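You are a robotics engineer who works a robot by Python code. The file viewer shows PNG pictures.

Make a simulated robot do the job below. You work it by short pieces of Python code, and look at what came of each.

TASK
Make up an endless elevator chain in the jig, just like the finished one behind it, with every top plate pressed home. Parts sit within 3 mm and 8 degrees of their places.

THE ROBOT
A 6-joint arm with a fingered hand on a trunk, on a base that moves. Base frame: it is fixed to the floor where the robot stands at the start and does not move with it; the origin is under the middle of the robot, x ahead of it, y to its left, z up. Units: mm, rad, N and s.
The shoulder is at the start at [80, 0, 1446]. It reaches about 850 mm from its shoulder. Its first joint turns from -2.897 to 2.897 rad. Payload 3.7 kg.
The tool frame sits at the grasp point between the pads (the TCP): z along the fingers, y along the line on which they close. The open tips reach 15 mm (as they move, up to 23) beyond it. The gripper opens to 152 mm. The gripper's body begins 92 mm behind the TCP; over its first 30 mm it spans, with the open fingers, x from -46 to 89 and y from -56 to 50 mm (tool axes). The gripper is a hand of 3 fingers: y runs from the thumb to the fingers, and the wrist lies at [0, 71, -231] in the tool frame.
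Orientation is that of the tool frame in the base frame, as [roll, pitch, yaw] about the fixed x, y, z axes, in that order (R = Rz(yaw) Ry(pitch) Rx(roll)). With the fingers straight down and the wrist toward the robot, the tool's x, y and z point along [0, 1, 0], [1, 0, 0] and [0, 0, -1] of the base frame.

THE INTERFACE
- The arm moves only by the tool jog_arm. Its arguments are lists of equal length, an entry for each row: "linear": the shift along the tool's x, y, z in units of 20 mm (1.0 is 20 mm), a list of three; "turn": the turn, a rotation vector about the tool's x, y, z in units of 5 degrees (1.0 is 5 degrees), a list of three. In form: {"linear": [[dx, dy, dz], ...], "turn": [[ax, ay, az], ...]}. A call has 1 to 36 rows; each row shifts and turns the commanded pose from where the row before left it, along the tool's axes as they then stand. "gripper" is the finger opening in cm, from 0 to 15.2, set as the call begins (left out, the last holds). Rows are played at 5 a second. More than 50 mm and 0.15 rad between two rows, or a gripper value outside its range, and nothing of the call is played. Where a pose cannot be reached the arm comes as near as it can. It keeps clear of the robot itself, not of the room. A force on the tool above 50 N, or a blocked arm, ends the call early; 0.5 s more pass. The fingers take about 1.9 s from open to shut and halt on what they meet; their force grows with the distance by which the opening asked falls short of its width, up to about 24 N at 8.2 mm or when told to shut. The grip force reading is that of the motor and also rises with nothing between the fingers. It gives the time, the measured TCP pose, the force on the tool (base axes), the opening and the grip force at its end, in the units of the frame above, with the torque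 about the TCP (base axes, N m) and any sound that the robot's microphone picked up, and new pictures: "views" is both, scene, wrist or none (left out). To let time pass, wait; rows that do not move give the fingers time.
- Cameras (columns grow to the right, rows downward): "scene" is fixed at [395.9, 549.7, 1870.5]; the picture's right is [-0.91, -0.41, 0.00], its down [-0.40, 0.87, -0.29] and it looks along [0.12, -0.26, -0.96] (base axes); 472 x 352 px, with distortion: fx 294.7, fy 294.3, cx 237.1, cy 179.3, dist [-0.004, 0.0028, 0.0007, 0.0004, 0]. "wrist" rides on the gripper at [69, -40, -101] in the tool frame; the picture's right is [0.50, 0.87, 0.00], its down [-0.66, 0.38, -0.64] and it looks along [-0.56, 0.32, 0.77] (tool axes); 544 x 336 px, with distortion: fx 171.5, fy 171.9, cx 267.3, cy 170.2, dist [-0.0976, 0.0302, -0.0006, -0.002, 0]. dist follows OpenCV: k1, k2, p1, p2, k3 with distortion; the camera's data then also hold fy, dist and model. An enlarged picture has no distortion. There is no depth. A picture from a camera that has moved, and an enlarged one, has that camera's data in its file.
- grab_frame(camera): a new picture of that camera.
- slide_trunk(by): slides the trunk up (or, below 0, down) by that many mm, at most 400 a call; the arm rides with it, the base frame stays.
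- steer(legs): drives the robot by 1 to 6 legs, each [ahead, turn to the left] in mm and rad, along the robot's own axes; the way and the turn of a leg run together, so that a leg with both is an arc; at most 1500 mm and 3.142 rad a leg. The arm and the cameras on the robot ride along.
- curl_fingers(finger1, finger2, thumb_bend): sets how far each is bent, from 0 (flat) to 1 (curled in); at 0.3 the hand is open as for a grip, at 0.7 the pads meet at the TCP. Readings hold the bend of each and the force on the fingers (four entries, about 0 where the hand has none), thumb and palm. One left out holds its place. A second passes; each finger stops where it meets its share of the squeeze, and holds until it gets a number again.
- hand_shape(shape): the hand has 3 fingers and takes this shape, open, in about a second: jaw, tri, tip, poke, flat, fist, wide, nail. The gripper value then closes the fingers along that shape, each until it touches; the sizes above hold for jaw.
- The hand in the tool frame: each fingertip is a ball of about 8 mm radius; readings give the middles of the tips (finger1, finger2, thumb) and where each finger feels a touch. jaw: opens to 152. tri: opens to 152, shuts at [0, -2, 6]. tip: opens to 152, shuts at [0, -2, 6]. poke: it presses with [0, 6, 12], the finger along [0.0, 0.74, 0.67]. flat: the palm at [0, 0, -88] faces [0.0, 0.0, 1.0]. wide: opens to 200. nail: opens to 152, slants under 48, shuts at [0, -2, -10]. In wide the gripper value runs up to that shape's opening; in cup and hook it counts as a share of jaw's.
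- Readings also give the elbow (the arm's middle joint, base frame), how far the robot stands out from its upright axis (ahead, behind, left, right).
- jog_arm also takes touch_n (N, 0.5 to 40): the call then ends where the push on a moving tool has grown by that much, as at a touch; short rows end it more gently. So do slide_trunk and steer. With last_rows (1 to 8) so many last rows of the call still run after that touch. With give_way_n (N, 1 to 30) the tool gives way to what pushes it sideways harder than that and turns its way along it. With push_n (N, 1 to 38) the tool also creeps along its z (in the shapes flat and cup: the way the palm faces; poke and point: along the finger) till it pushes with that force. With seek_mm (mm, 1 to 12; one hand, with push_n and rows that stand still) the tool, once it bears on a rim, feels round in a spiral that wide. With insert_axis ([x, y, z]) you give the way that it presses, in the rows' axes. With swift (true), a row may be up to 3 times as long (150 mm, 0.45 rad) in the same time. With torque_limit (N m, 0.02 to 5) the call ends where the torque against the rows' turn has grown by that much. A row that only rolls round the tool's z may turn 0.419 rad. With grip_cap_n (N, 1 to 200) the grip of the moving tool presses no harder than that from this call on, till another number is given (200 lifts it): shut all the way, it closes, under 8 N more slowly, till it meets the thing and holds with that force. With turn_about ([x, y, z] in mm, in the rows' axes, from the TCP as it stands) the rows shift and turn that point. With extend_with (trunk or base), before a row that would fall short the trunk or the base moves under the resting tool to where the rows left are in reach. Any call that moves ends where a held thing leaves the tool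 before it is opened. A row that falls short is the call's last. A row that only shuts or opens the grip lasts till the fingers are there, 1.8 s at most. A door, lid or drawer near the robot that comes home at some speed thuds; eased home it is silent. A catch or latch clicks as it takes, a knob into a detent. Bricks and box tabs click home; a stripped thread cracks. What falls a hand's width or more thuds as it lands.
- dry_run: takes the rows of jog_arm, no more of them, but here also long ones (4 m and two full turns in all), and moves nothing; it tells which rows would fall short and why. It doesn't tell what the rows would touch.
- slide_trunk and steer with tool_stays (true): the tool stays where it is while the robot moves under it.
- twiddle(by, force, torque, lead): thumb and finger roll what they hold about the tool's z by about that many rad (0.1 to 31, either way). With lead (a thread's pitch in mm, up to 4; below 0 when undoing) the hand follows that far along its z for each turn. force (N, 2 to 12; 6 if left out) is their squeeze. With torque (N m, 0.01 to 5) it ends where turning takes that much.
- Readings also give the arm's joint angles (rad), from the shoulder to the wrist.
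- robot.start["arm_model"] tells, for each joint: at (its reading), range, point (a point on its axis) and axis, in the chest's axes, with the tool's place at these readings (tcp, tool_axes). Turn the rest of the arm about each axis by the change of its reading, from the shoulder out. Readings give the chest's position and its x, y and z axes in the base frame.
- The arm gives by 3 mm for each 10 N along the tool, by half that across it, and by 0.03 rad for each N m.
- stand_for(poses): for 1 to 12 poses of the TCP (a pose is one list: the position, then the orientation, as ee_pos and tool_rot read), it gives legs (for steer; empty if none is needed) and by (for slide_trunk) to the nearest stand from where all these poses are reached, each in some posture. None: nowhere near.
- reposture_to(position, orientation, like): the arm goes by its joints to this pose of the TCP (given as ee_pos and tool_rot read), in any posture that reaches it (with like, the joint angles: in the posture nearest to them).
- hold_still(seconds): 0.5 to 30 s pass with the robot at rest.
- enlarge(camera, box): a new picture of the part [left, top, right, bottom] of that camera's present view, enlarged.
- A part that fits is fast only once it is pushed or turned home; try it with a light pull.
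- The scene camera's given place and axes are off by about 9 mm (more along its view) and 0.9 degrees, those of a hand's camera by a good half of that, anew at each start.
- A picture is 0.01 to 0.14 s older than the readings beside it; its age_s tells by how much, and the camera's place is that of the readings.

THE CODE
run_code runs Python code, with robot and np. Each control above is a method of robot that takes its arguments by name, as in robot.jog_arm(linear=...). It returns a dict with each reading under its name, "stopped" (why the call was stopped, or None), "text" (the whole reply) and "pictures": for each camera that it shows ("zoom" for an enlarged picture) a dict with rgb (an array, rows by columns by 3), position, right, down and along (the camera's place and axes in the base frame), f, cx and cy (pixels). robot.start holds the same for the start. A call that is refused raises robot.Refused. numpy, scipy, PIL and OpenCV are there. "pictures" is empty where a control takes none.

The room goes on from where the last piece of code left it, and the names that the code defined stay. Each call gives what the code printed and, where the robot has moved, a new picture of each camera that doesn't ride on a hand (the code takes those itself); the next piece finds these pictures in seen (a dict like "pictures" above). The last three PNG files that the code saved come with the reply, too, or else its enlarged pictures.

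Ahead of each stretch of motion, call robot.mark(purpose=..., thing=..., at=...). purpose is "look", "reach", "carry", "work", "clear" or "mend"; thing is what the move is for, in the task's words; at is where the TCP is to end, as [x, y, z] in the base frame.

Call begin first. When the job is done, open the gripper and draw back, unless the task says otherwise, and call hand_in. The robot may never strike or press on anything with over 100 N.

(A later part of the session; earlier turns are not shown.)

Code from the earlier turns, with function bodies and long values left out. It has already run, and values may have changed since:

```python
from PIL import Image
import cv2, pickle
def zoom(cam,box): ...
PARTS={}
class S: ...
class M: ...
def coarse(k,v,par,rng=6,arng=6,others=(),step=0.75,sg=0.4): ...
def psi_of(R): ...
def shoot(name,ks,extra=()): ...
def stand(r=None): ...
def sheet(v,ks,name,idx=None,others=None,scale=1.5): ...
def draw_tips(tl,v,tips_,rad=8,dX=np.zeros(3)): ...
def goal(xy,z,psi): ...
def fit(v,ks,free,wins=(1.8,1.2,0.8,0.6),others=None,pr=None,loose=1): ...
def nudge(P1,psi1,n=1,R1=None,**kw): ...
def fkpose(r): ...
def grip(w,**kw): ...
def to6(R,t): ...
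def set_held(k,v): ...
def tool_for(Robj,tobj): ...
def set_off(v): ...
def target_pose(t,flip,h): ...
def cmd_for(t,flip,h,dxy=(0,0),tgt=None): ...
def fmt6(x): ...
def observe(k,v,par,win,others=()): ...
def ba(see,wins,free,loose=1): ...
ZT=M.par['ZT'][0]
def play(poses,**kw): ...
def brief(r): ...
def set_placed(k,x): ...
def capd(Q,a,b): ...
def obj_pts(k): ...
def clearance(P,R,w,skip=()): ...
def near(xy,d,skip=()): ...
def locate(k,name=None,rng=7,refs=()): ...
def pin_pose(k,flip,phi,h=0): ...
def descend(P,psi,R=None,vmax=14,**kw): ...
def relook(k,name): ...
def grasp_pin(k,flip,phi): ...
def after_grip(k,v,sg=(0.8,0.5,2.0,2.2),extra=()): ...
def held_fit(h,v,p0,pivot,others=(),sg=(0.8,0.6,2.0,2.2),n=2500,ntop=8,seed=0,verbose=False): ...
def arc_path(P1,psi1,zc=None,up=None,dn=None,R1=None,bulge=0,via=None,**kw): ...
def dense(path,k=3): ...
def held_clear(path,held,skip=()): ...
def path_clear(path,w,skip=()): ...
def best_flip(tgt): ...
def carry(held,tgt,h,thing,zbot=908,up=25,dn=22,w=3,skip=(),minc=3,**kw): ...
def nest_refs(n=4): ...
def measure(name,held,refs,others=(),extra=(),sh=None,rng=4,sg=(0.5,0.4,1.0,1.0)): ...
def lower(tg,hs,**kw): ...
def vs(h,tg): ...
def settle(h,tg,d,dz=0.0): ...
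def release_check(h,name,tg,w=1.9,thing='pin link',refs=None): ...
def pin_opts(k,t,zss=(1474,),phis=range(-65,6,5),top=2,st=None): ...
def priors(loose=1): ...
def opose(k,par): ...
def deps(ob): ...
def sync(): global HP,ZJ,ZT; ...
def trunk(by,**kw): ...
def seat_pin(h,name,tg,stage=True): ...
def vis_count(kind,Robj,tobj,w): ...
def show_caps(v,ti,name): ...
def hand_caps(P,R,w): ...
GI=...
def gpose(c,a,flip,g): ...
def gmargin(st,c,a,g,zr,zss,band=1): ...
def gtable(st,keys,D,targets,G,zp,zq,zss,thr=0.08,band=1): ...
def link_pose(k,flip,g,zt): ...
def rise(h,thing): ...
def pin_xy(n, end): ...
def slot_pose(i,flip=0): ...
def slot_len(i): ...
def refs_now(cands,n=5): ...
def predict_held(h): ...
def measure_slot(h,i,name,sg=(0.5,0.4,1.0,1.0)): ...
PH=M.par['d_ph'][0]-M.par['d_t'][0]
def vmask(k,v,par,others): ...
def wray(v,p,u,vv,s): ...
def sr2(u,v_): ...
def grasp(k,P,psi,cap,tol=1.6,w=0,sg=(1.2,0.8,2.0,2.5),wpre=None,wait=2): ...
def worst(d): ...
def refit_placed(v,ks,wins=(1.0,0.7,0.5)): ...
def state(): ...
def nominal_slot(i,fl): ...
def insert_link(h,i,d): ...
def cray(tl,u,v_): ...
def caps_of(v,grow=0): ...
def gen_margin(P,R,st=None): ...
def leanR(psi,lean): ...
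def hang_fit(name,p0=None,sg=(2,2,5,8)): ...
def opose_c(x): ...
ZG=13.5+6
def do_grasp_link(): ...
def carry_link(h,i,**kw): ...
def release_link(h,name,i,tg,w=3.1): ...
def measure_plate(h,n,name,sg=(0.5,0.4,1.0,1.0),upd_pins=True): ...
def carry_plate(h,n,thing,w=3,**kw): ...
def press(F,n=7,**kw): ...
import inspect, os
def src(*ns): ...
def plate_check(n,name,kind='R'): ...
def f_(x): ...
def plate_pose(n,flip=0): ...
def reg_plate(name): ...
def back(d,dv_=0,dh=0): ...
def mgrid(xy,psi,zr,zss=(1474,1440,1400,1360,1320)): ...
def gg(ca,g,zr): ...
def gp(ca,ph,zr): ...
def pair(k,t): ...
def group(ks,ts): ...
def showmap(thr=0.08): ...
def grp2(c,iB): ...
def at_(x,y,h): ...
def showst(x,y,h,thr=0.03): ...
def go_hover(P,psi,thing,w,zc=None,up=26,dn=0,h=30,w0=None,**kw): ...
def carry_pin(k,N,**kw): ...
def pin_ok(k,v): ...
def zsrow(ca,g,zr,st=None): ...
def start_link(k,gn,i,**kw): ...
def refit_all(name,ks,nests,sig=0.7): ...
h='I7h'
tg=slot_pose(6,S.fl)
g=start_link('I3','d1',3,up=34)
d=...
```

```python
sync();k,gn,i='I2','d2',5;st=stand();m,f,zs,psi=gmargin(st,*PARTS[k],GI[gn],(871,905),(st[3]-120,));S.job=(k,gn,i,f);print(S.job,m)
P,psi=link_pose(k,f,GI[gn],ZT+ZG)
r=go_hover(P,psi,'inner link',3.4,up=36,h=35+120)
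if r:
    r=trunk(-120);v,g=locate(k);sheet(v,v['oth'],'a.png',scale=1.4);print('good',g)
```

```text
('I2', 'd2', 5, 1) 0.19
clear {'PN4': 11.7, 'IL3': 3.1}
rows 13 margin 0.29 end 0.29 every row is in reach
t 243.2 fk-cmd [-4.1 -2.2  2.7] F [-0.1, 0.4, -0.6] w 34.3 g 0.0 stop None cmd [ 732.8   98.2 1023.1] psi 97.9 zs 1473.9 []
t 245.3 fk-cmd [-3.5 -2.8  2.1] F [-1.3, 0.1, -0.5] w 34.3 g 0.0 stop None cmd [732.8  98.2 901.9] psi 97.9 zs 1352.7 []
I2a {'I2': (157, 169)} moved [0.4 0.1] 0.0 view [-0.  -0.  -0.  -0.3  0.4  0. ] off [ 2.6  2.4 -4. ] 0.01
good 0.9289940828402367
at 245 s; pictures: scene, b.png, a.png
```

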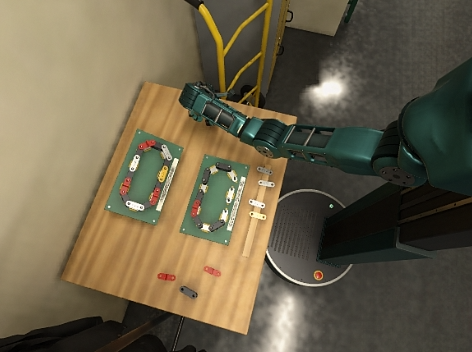

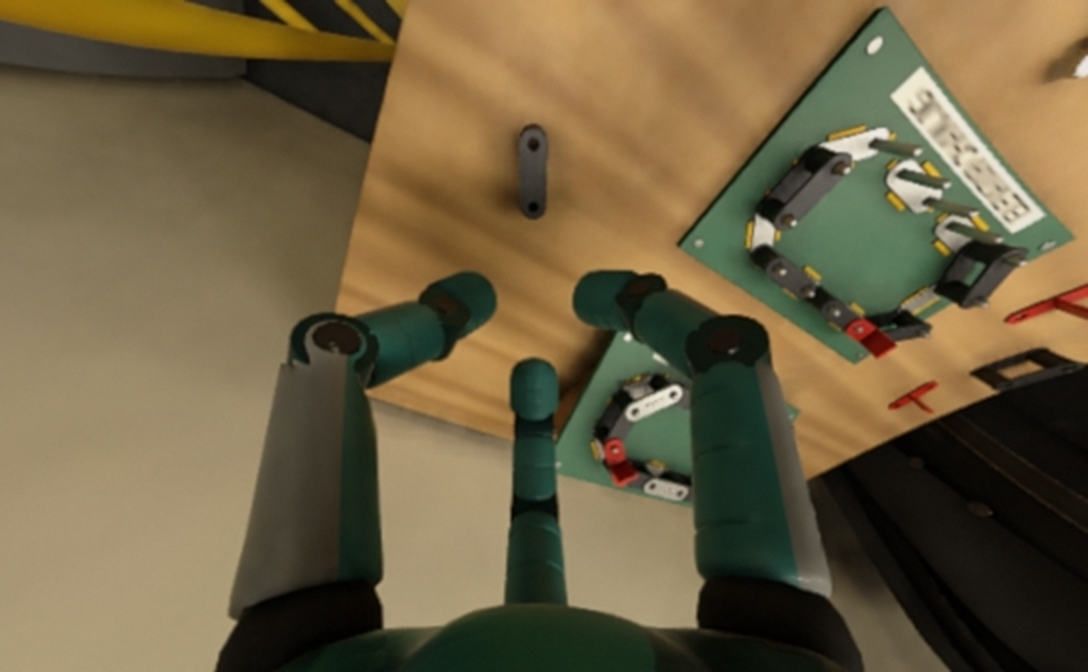

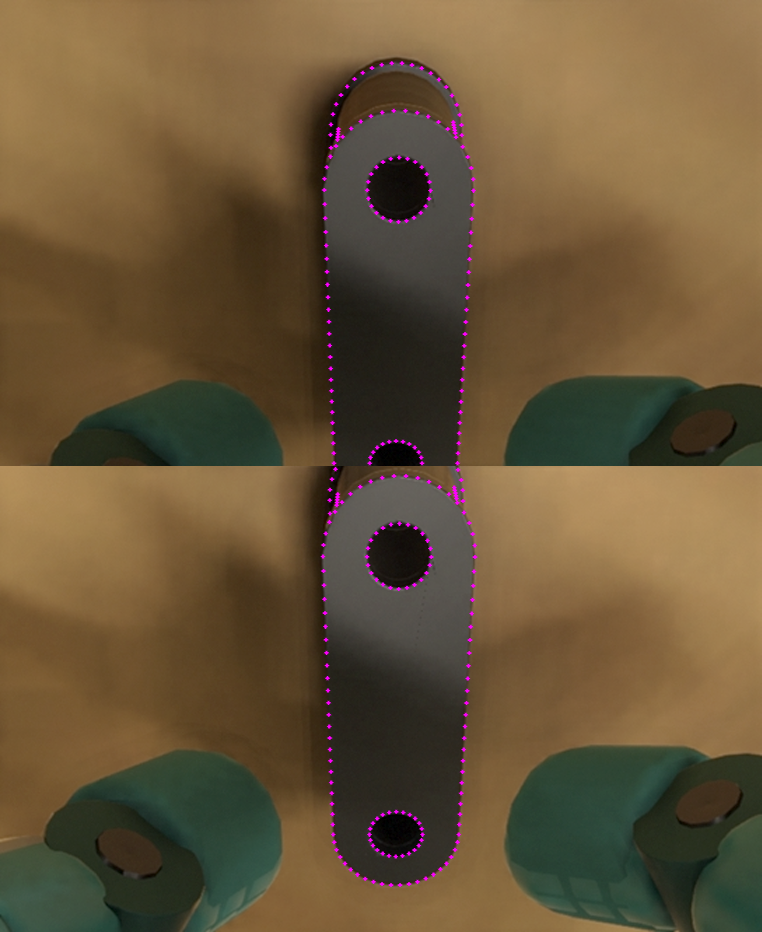

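```python
ok=do_grasp_link()
if ok: d=carry_link('I2h',5,up=34)
```

```text
{}
t 246.5 fk-cmd [-3.2 -3.2  1.4] F [-0.7, 0.5, 0.2] w 34.3 g 0.1 stop None cmd [733.2  98.7 866.6] psi 97.8 zs 1352.7 []
{'I2': (172, 184)} err [0.4  0.43 1.2 ] -0.06
t 248.1 fk-cmd [-3.7 -3.2  0.9] F [-0.1, 0.1, 0.7] w 13.8 g 9.5 stop None cmd [733.2  98.7 866.6] psi 97.8 zs 1352.7 []
[9.2, 9.1, 0.0, 0.1, 8.8, 0.0] [[12.4, 7.5, 5.9], [-14.4, 7.3, 5.8], [0.1, -13.4, 6.0]] [[5.9, 4.2, 6.3], [-8.3, 5.6, 6.3], [-0.2, -7.6, 4.9]]
 gripped {'I2h': (173, 184)} xy 0.76 -0.15 yaw -0.57 z 0.13 tilt -0.53 -0.60 sd xy 0.14 0.15 yaw 0.12 z 0.19 tilt 0.26 0.23
 in tool [17.1 -9.9 18.1]
good 0.93 tilt 0.8 True
flip 0 span 41.50
held clear {'PN5': 4.5, 'PN6': 4.5} hand clear {'PN6': 11.6}
rows 18 margin 0.2 end 0.28 every row is in reach
t 252.1 fk-cmd [-3.  -2.6  2.3] F [0.2, -0.2, -1.1] w 13.9 g 14.4 stop None cmd [523.4 386.  915.8] psi 159.7 zs 1352.7 []
[11.9, 12.5, 0.0, 0.0, 11.9, 0.1] [[12.4, 7.5, 5.9], [-14.4, 7.3, 5.8], [0.1, -13.4, 6.0]]
I2hp {'PN5': (81, 121), 'IL1': (186, 218), 'PN2': (118, 144), 'N5': (64, 64)} [-0.1  0.5 -0.3  0.3  2.5  1.1] off [ 2.5  2.5 -3.3]
 held {'I2h': (176, 179)} moved xy -0.07 0.20 yaw -0.10 z -0.11 tilt 1.42 0.17 sd xy 0.10 0.18 yaw 0.12 z 0.20 tilt 0.25 0.24
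 pins {'PN5': ((82, 106), [-0.01, 0.2], np.float64(-0.34)), 'PN6': (None, [0.0, 0.0], np.float64(0.0))} span 41.30
 vs target: along 0.49 across -0.36 yaw -0.38 z 39.16 pitch(+end up) 1.53 roll 0.18
at 252 s; pictures: scene, c.png, b.png, a.png
```

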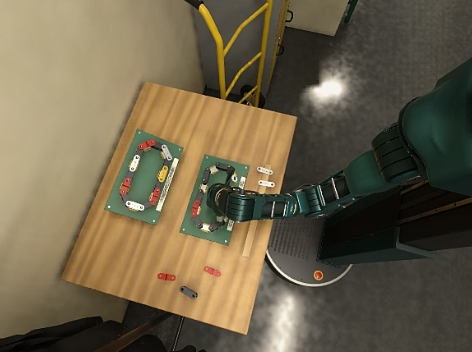

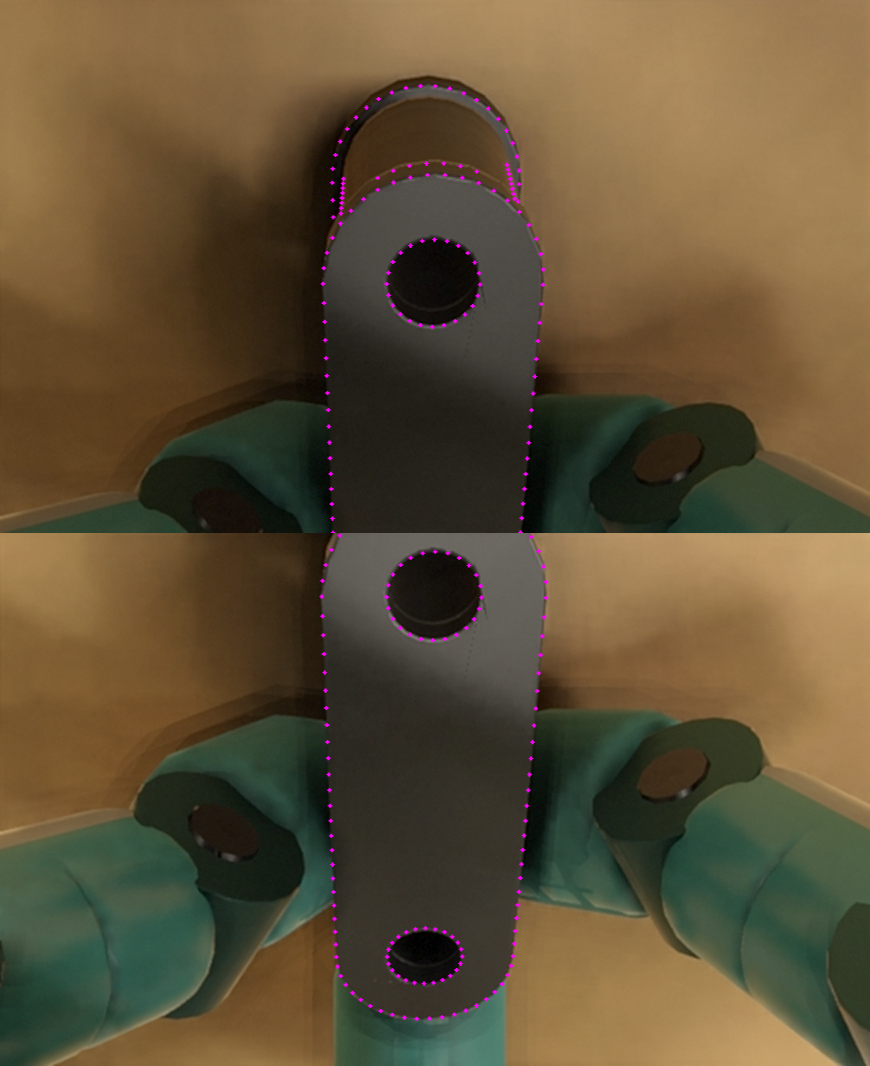

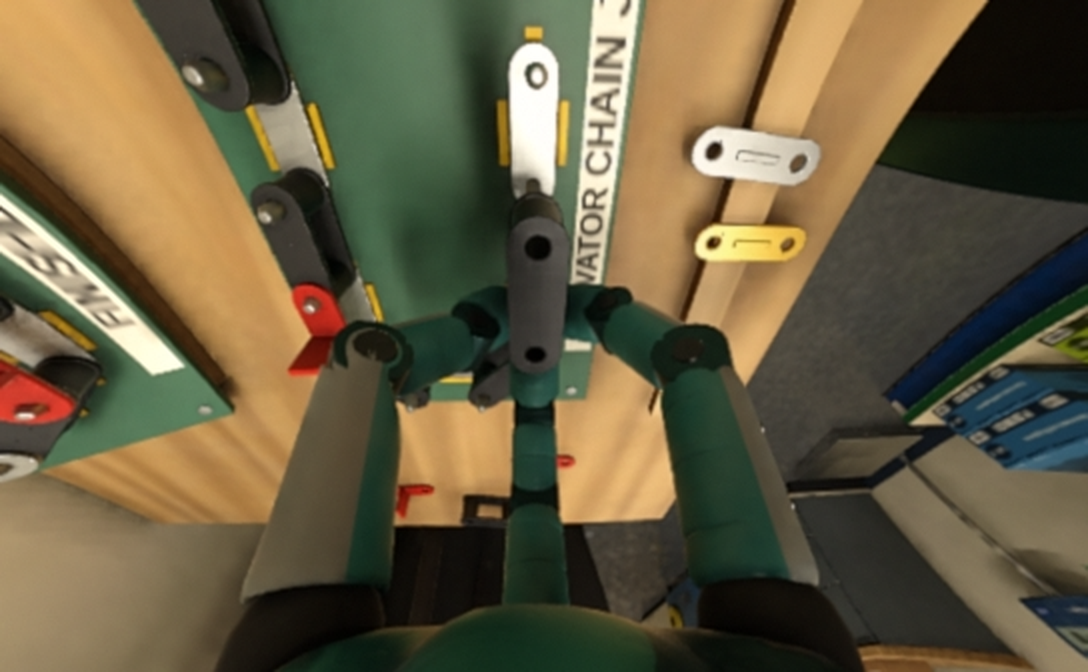

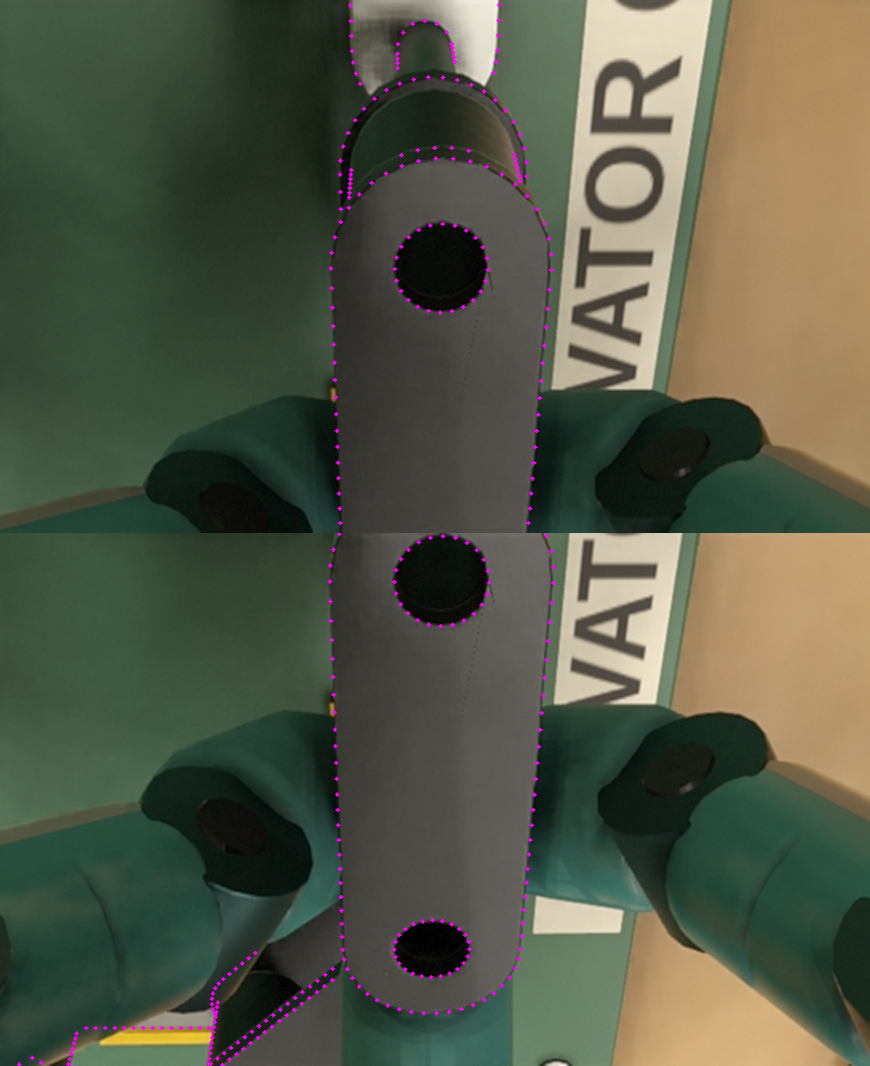

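```python
h='I2h';v=refit_all('B2',['PN5','PN2','IL1','IL6'],['N5','N2','N1','N7'],0.5);v=measure_slot(h,5,h+'q');tg=slot_pose(5,S.fl);d=vs(h,tg)
for hh in(14,16,18,20,22):
    Pt,R=tool_for(tg[0],tg[1]+[0,0,hh]);print(hh,[clearance(Pt,R,w) for w in(16.7,27,29)])
```

```text
{'PN5': (91, 106), 'PN2': (117, 143), 'IL1': (184, 217), 'IL6': (63, 83), 'N5': (62, 62), 'N2': (32, 32), 'N1': (18, 18), 'N7': (13, 14)} [ 2.5  2.5 -3.3]
IL1 0.32 0.90 0.32 | IL2 -0.11 1.31 0.80 | IL3 -0.17 -0.35 -0.00 | IL6 0.22 0.49 0.26 | IL7 0.22 -0.31 -0.36 | PN1 0.48 -0.25 1.03 | PN2 0.44 0.55 0.25 | PN3 -0.30 0.26 -1.31 | PN4 0.32 -0.06 -0.65 | PN5 0.08 0.11 0.17 | PN6 0.04 0.09 -0.09 | PN7 -0.03 -0.23 -1.16 | RN1 0.65 -0.32 1.41 | 
I2hq {'PN5': (96, 119), 'IL1': (197, 218), 'PN2': (114, 143), 'RN1': (89, 103)} [ 0.1  0.4 -0.3  1.6  3.7  0.8] off [ 2.4  2.5 -3.5]
 held {'I2h': (176, 179)} moved xy 0.00 0.10 yaw 0.02 z -0.10 tilt 0.10 -0.05 sd xy 0.10 0.18 yaw 0.13 z 0.20 tilt 0.24 0.24
 pins {'PN5': ((95, 106), [0.01, 0.02], np.float64(-0.08)), 'PN6': (None, [0.0, 0.0], np.float64(0.0))} span 41.22
 vs target: along 0.49 across -0.41 yaw -0.46 z 39.25 pitch(+end up) 1.72 roll 0.19
14 [{'PN6': -0.7, 'PN5': 22.7, 'IL6': 1.7}, {'PN6': -3.3, 'PN5': 22.7, 'IL6': -1.5}, {'PN6': -3.7, 'PN5': 22.7, 'IL6': -2.1}]
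16 [{'PN6': 0.7, 'PN5': 22.7, 'IL6': 3.2}, {'PN6': -1.6, 'PN5': 22.6, 'IL6': 0.0}, {'PN6': -2.2, 'PN5': 22.7, 'IL6': -0.6}]
18 [{'PN6': 2.3, 'PN5': 22.7, 'IL6': 4.7}, {'PN6': -0.1, 'PN5': 22.7, 'IL6': 1.5}, {'PN6': -0.7, 'PN5': 22.7, 'IL6': 0.9}]
20 [{'PN6': 4.0, 'PN5': 22.8, 'IL6': 6.3}, {'PN6': 1.4, 'PN5': 22.6, 'IL6': 3.0}, {'PN6': 0.8, 'PN5': 22.7, 'IL6': 2.3}]
22 [{'PN6': 4.7, 'PN5': 22.9, 'IL6': 7.8}, {'PN6': 2.8, 'PN5': 22.8, 'IL6': 4.5}, {'PN6': 2.2, 'PN5': 22.8, 'IL6': 3.8}]
at 252 s; pictures: 1076_zoom.png, 1077_zoom.png, 1078_zoom.png
```

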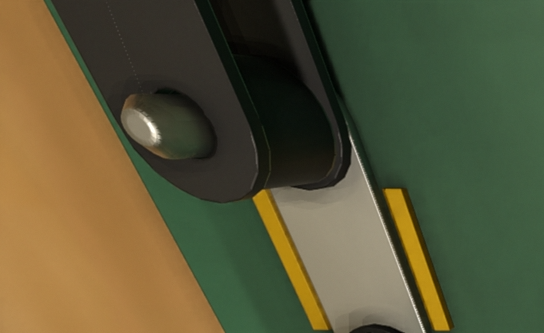

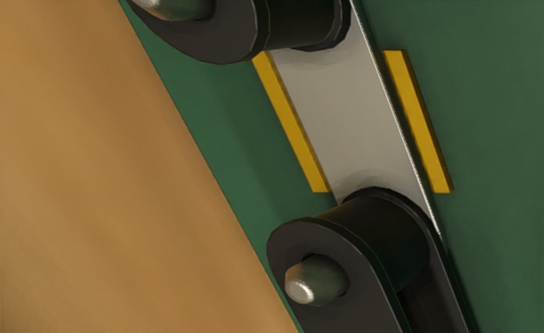

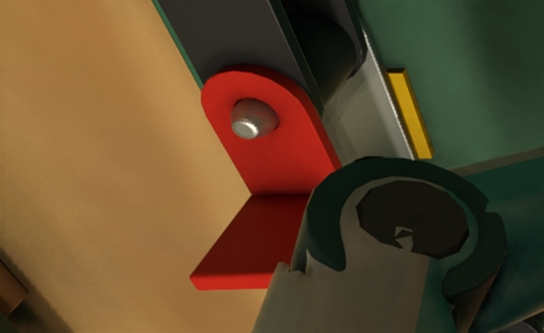

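```python
i=5;fl=S.fl;tg=slot_pose(i,fl)
for hs in ((PH+3.3,PH+1.8,PH+0.6),(PH+0.3,PH-0.8)):
    r=lower(tg,hs,touch_n=3)
    v=measure_slot(h,i,h+'s');tg=slot_pose(i,fl);d=vs(h,tg)
    if r['stopped'] or worst(d)<0.75: break
if r['stopped'] or worst(d)>1.2: sheet(v,v['oth'],'a.png',[0],scale=1.8);print('HALT')
else:
    r=lower(tg,(d[3]-0.7,d[3]-2.2,PH-4.5,PH-8,22.5,20),touch_n=4)
    v=measure_slot(h,i,h+'u');tg=slot_pose(i,fl);d=vs(h,tg);sheet(v,v['oth'],'a.png',[0,1],scale=1.6)
```

```text
t 253.1 fk-cmd [-2.8 -3.   3. ] F [-0.4, 1.0, -1.6] w 13.9 g 13.8 stop None cmd [522.7 386.  910.9] psi 160.1 zs 1352.7 []
I2hs {'PN5': (83, 98), 'IL1': (190, 218), 'PN2': (112, 143), 'RN1': (89, 103)} [ 1.2 -0.9  0.2 -0.2  2.3  0.5] off [ 2.3  3.  -4.1]
 held {'I2h': (176, 179)} moved xy -0.04 0.06 yaw 0.01 z -0.06 tilt 0.06 0.08 sd xy 0.11 0.17 yaw 0.13 z 0.20 tilt 0.25 0.25
 pins {'PN5': ((84, 93), [-0.03, 0.07], np.float64(-0.12)), 'PN6': (None, [0.0, 0.0], np.float64(0.0))} span 41.15
 vs target: along -0.41 across 0.04 yaw -0.04 z 35.45 pitch(+end up) 0.14 roll -0.24
t 254.7 fk-cmd [-3.5 -2.7  0.9] F [0.4, -0.5, -1.4] w 13.9 g 14.2 stop None cmd [522.8 386.4 895.4] psi 160.2 zs 1352.7 []
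I2hu {'PN5': (79, 88), 'IL1': (204, 220), 'PN2': (120, 144), 'RN1': (91, 112)} [ 0.7 -0.9  0.2  0.9  3.   0.2] off [ 2.2  2.7 -3. ]
 held {'I2h': (172, 178)} moved xy 0.18 0.35 yaw 0.06 z -0.39 tilt 0.38 -0.45 sd xy 0.11 0.15 yaw 0.13 z 0.19 tilt 0.23 0.26
 pins {'PN5': ((78, 84), [0.01, 0.1], np.float64(-0.1)), 'PN6': (None, [0.0, 0.0], np.float64(0.0))} span 41.04
 vs target: along 0.62 across -0.43 yaw -0.07 z 18.62 pitch(+end up) 0.17 roll -0.55
at 255 s; pictures: scene, a.png
```

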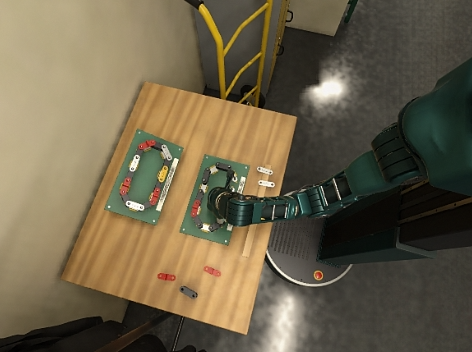

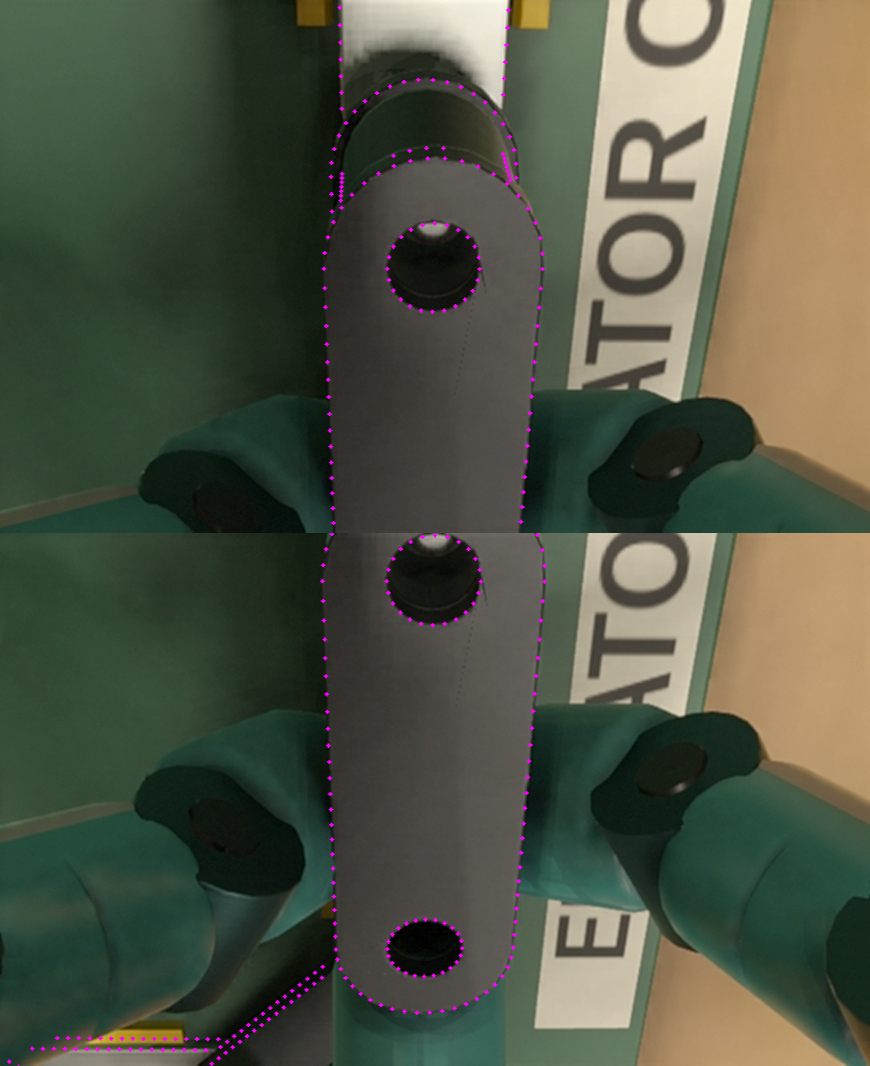

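```python
v,d=release_link(h,'IL5',5,slot_pose(5,S.fl),2.8);print(S.last['finger forces'],S.last['fingertips']);sheet(v,v['oth'],'a.png',[0,1,2,3],scale=1.4)
```

```text
t 256.0 fk-cmd [-2.5 -2.6  2.4] F [0.5, -0.3, -0.2] w 30.4 g 0.0 stop None cmd [522.8 386.4 895.4] psi 160.2 zs 1352.7 []
 pins {'PN5': ((85, 100), [-0.08, -0.12], np.float64(0.3)), 'PN6': ((43, 49), [0.19, -0.1], np.float64(0.05))} span 41.03
{'PN5': (85, 100), 'PN6': (43, 49), 'IL1': (173, 220), 'PN2': (119, 144), 'IL6': (105, 137)} {'IL5': (111, 122)}
 vs target: along -0.89 across 0.04 yaw 0.02 z 0.30 pitch(+end up) -1.15 roll -0.08
{'PN5': (89, 100), 'PN6': (46, 51), 'IL5': (95, 119)}
IL1 0.32 0.90 0.32 | IL2 -0.11 1.31 0.80 | IL3 -0.17 -0.35 -0.00 | IL5 -0.49 0.16 0.13 | IL6 0.22 0.49 0.26 | IL7 0.22 -0.31 -0.36 | PN1 0.48 -0.25 1.03 | PN2 0.44 0.55 0.25 | PN3 -0.30 0.26 -1.31 | PN4 0.32 -0.06 -0.65 | PN5 0.17 0.23 0.30 | PN6 -0.07 -0.15 -0.18 | PN7 -0.03 -0.23 -1.16 | RN1 0.65 -0.32 1.41 | 
[0.1, 0.1, 0.0, 0.1, 0.0, 0.0] [[21.3, 11.6, 5.3], [-19.1, 10.9, 6.1], [-0.3, -23.3, 5.8]]
at 256 s; pictures: scene, a.png
```

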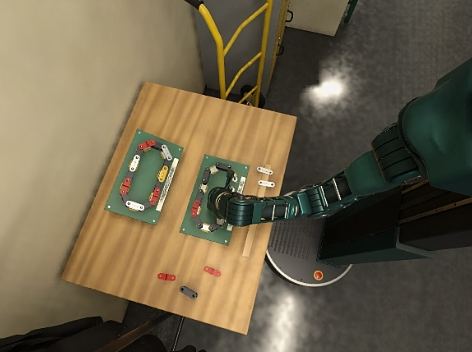

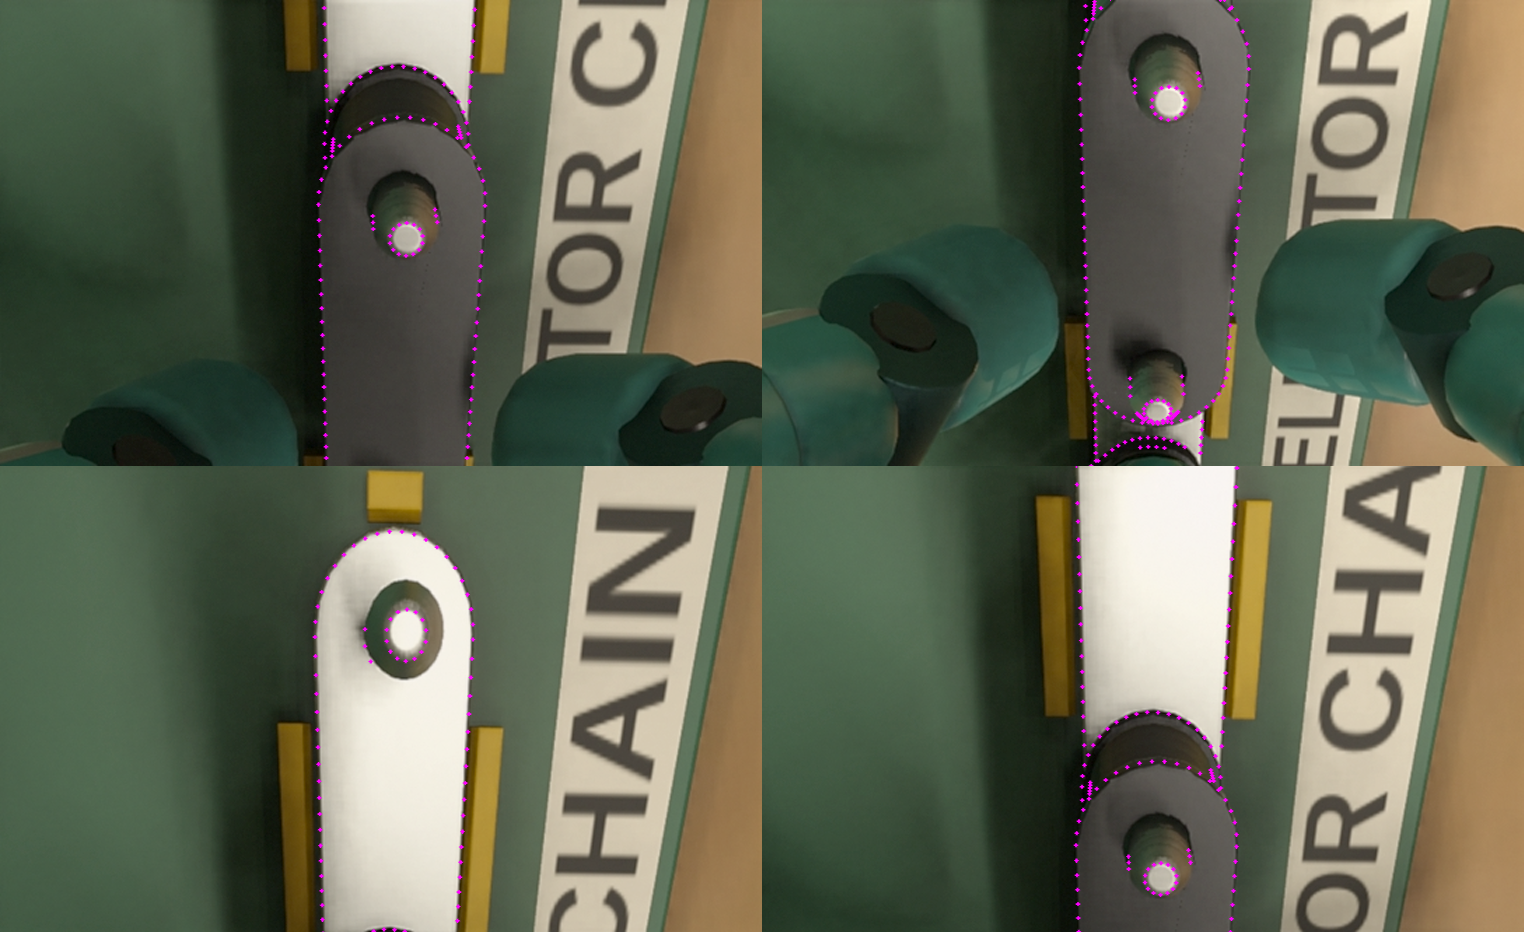

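```python
a=zoom('scene',[0,232,160,352]);b=zoom('wrist',[150,230,330,336])
g_=lambda im,s:cv2.resize((255*(im/255.)**0.45).astype(np.uint8),None,fx=s,fy=s,interpolation=cv2.INTER_CUBIC)
Image.fromarray(g_(a['rgb'],2)).save('a.png');Image.fromarray(g_(b['rgb'],2)).save('b.png')
print(sorted(os.listdir('pics'))[:5],len(os.listdir('pics')),[x for x in sorted(os.listdir('pics')) if 'wrist' in x][-20:])
```

```text
['000_scene.json', '000_scene.png', '000_wrist.json', '000_wrist.png', '001_scene.json'] 1806 ['737_wrist.json', '737_wrist.png', '752_wrist.json', '752_wrist.png', '795_wrist.json', '795_wrist.png', '809_wrist.json', '809_wrist.png', '842_wrist.json', '842_wrist.png', '853_wrist.json', '853_wrist.png', '895_wrist.json', '895_wrist.png', '903_wrist.json', '903_wrist.png', '988_wrist.json', '988_wrist.png', '995_wrist.json', '995_wrist.png']
at 256 s; pictures: a.png, b.png
```

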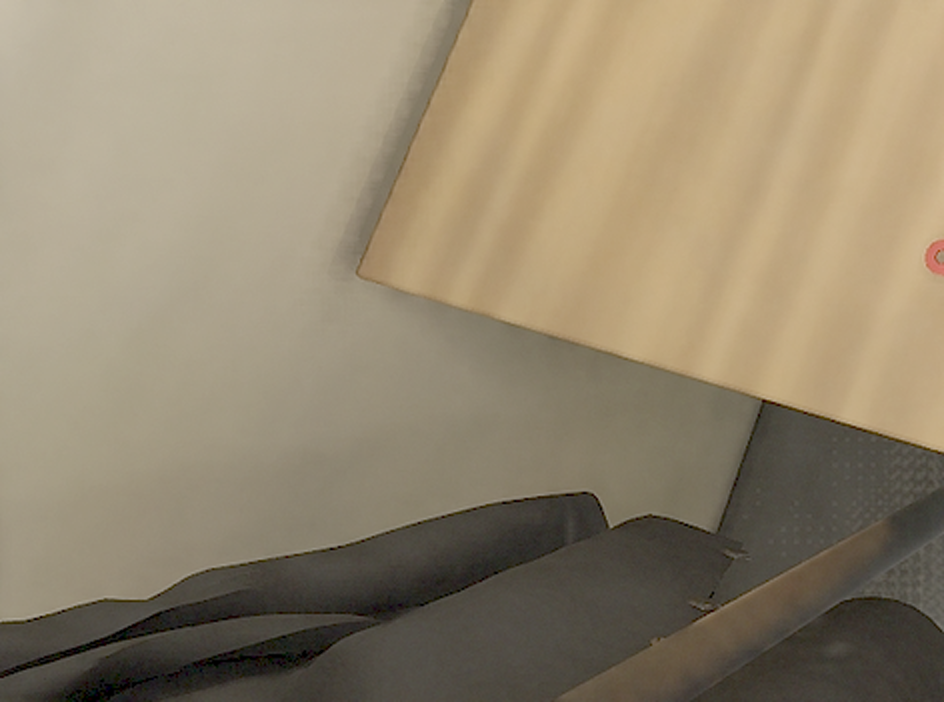

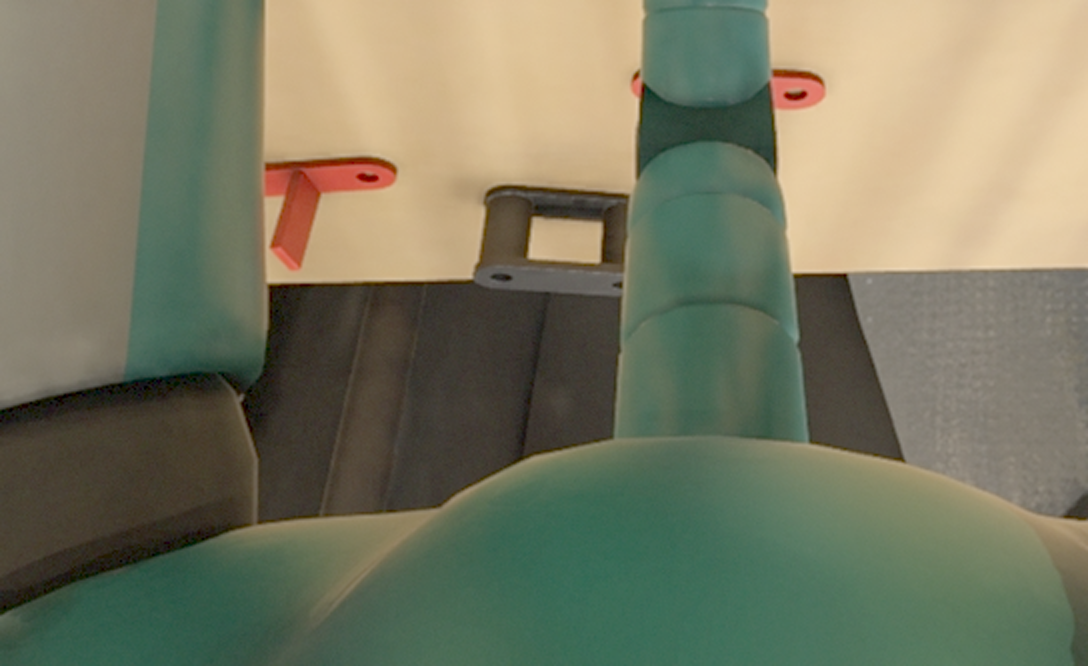

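```python
def ray2(p,u,v):
    d=np.array(p['right'])*(u-p['cx'])/p['f']+np.array(p['down'])*(v-p['cy'])/p['f']+np.array(p['along']);return np.array(p['position']),d
o1,d1=ray2(a,750/2,610/2);o2,d2=ray2(b,365/2,400/2)
t=np.linalg.solve(np.c_[d1[:2],-d2[:2]],(o2-o1)[:2]);print('post',(o1+d1*t[0]).round())
for u,v_ in((590,492),(650,515),(860,600),(930,620),(400,610),(200,575)):
    o,d=ray2(a,u/2,v_/2);print((u,v_),[(o+d*(z-o[2])/d[2]).round()[:2].tolist() for z in(600,850,1100,1400)])
o2,d2=ray2(b,880/2,380/2);print([(o2+d2*(y-o2[1])/d2[1]).round().tolist() for y in(750,850,950,1050)])
```

```text
post [ 590.  826. 1002.]
(590, 492) [[815.0, 937.0], [732.0, 861.0], [650.0, 784.0], [551.0, 693.0]]
(650, 515) [[770.0, 932.0], [696.0, 857.0], [623.0, 782.0], [534.0, 691.0]]
(860, 600) [[616.0, 919.0], [572.0, 846.0], [529.0, 773.0], [477.0, 686.0]]
(930, 620) [[567.0, 910.0], [534.0, 839.0], [500.0, 768.0], [459.0, 683.0]]
(400, 610) [[891.0, 1050.0], [794.0, 952.0], [696.0, 853.0], [579.0, 735.0]]
(200, 575) [[1025.0, 1088.0], [901.0, 982.0], [777.0, 876.0], [629.0, 749.0]]
[[385.0, 750.0, 882.0], [351.0, 850.0, 855.0], [317.0, 950.0, 828.0], [283.0, 1050.0, 801.0]]
at 256 s; pictures: none, as the robot has not moved
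```

```python
sync();g=start_link('I5','dt',4,up=16)
if g and g>0.75: ok=do_grasp_link()
```

```text
('I5', 'dt', 4, 0) 0.19
clear {'PN6': 1.6, 'IL6': 3.1, 'IL5': 6.9}
rows 14 margin 0.27 end 0.28 every row is in reach
t 259.9 fk-cmd [-2.9 -4.7  1.2] F [-0.2, 0.5, -0.6] w 35.0 g 0.0 stop None cmd [539.7 672.6 900.3] psi 176.8 zs 1352.7 []
I5a {'I5': (180, 199)} moved [-1.2  0.1] 0.0 view [-0.  -0.   0.5  1.4  0.8  0. ] off [ 3.2  4.2 -3. ] 0.24
good 0.9045226130653267
{'R2': 13.0}
t 261.1 fk-cmd [-4.5 -4.   2. ] F [-0.6, 0.6, 0.3] w 35.0 g 0.0 stop None cmd [539.5 674.4 867.6] psi 177.0 zs 1352.7 []
{'I5': (241, 260)} err [ 0.68  0.34 -0.43] -0.33
t 262.9 fk-cmd [-4.3 -3.7  2.3] F [0.2, 0.4, -0.1] w 14.5 g 10.1 stop None cmd [539.5 674.4 867.6] psi 177.0 zs 1352.7 []
[9.1, 9.0, 0.0, 0.0, 8.1, 0.1] [[12.8, 7.1, 5.7], [-12.7, 7.2, 5.8], [0.2, -16.3, 5.7]] [[8.3, 4.2, 6.0], [-6.9, 4.2, 6.6], [0.4, -9.2, 5.7]]
 gripped {'I5h': (190, 199)} xy 0.86 -0.79 yaw -1.88 z 0.27 tilt -0.42 -0.31 sd xy 0.20 0.18 yaw 0.19 z 0.22 tilt 0.27 0.25
 in tool [ 0.6 19.5 19.6]
good 0.92 tilt 0.5 True
at 263 s; pictures: scene, b.png, a.png, c.png
```

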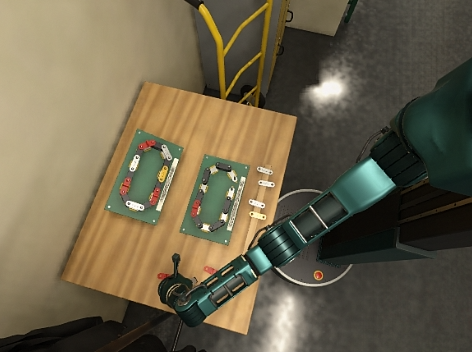

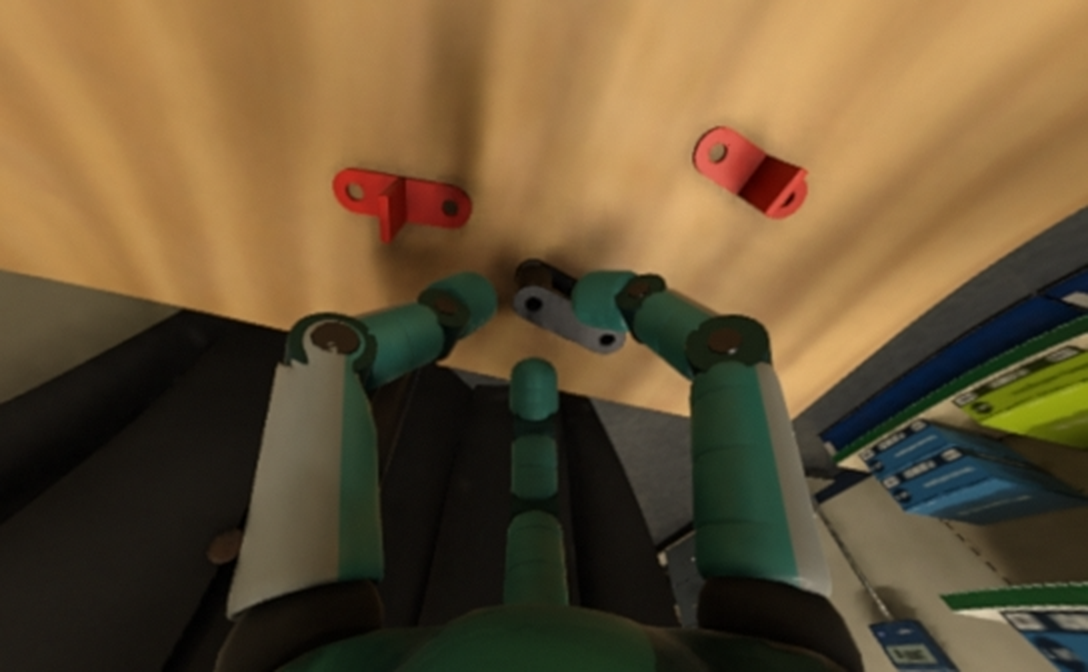

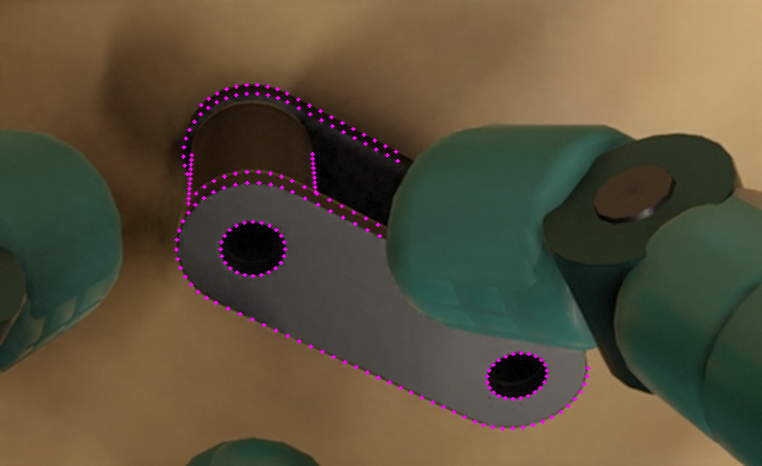

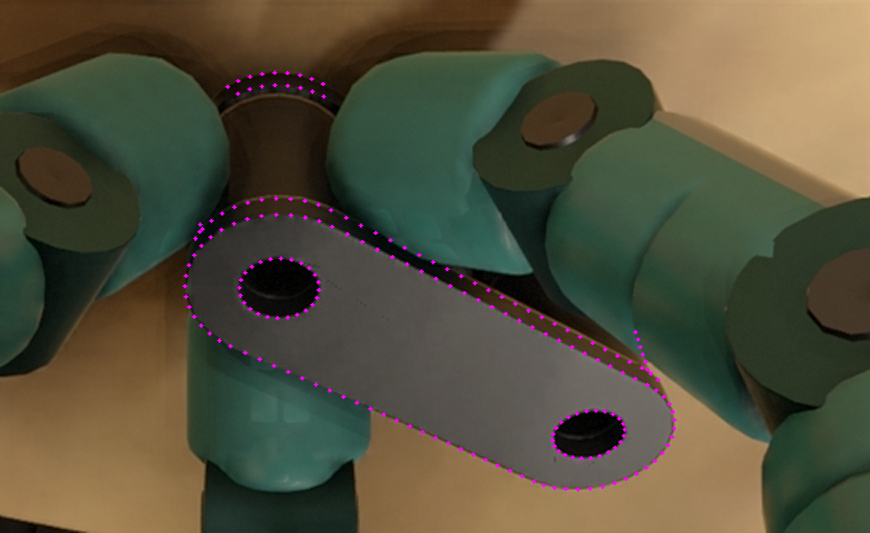

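```python
vr=shoot('reds',['R2','R3']);M.par['v_reds']=M.par['v_I5c'].copy();x0={k:M.par[k].copy() for k in('R2','R3')}
for k in x0: M.par[k]+=coarse(k,vr,M.par,5,6)
q,sd=fit(vr,['R2','R3'],['R2','R3'],others=[]);print(q,{k:(M.par[k]-x0[k]).round(2) for k in x0});sync()
for fl in(0,1):
    tg=slot_pose(4,fl);Pt,R=tool_for(*tg)
    if 60<np.degrees(psi_of(R))<140: print([clearance(Pt+[0,0,hh],R,w) for hh in(0,10) for w in(16.7,31)])
robot.mark(purpose='carry',thing='inner link',at=[542,263,880])
r=trunk(124);print(r['finger forces'])
d=carry_link('I5h',4,up=0)
```

```text
{'R2': (227, 246), 'R3': (161, 173)} {'R2': array([-1.32,  0.27, -0.01]), 'R3': array([-1.2,  0.5,  0. ])}
[{'PN4': 3.0, 'PN5': 19.9, 'IL3': 9.3}, {'PN4': 5.4, 'PN5': 19.9, 'IL3': 8.6}, {'PN4': 3.1, 'PN5': 22.7, 'IL3': 11.1}, {'PN4': 10.2, 'PN5': 22.8, 'IL3': 9.2}]
t 264.9 fk-cmd [-4.8 -2.8  2. ] F [-0.1, -0.7, -1.1] w 15.2 g 14.3 stop None cmd [539.5 674.4 992. ] psi 177.0 zs 1477.1 []
[12.4, 11.9, 0.0, 0.0, 12.5, 0.0]
flip 0 span 41.01
held clear {'PN5': 4.5, 'PN4': 4.5} hand clear {'PN4': 12.9}
rows 18 margin 0.09 end 0.25 every row is in reach
t 269.0 fk-cmd [-5.6 -2.9  2.6] F [0.5, 0.9, -0.7] w 15.3 g 14.2 stop None cmd [545.4 268.1 916.6] psi 101.7 zs 1477.1 []
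[12.9, 11.8, 0.0, 0.0, 12.8, 0.0] [[12.8, 7.1, 5.7], [-12.7, 7.2, 5.8], [0.5, -15.7, 4.9]]
I5hp {'PN4': (105, 123), 'PN5': (9, 18), 'IL2': (136, 201), 'RN1': (162, 199), 'IL1': (135, 164)} [ 1.4  0.3  1.2 -0.3  1.   0.8] off [ 3.6  3.  -2.8]
 held {'I5h': (171, 194)} moved xy 0.46 -0.28 yaw -0.26 z -0.71 tilt -1.74 -0.36 sd xy 0.15 0.22 yaw 0.20 z 0.22 tilt 0.23 0.28
 pins {'PN4': ((102, 124), [0.1, 0.27], np.float64(-0.2)), 'PN5': ((7, 18), [0.08, 0.11], np.float64(0.08))} span 40.81
 vs target: along 1.17 across -1.04 yaw -0.50 z 37.57 pitch(+end up) -1.65 roll 0.04
at 269 s; pictures: scene, b.png, a.png
```

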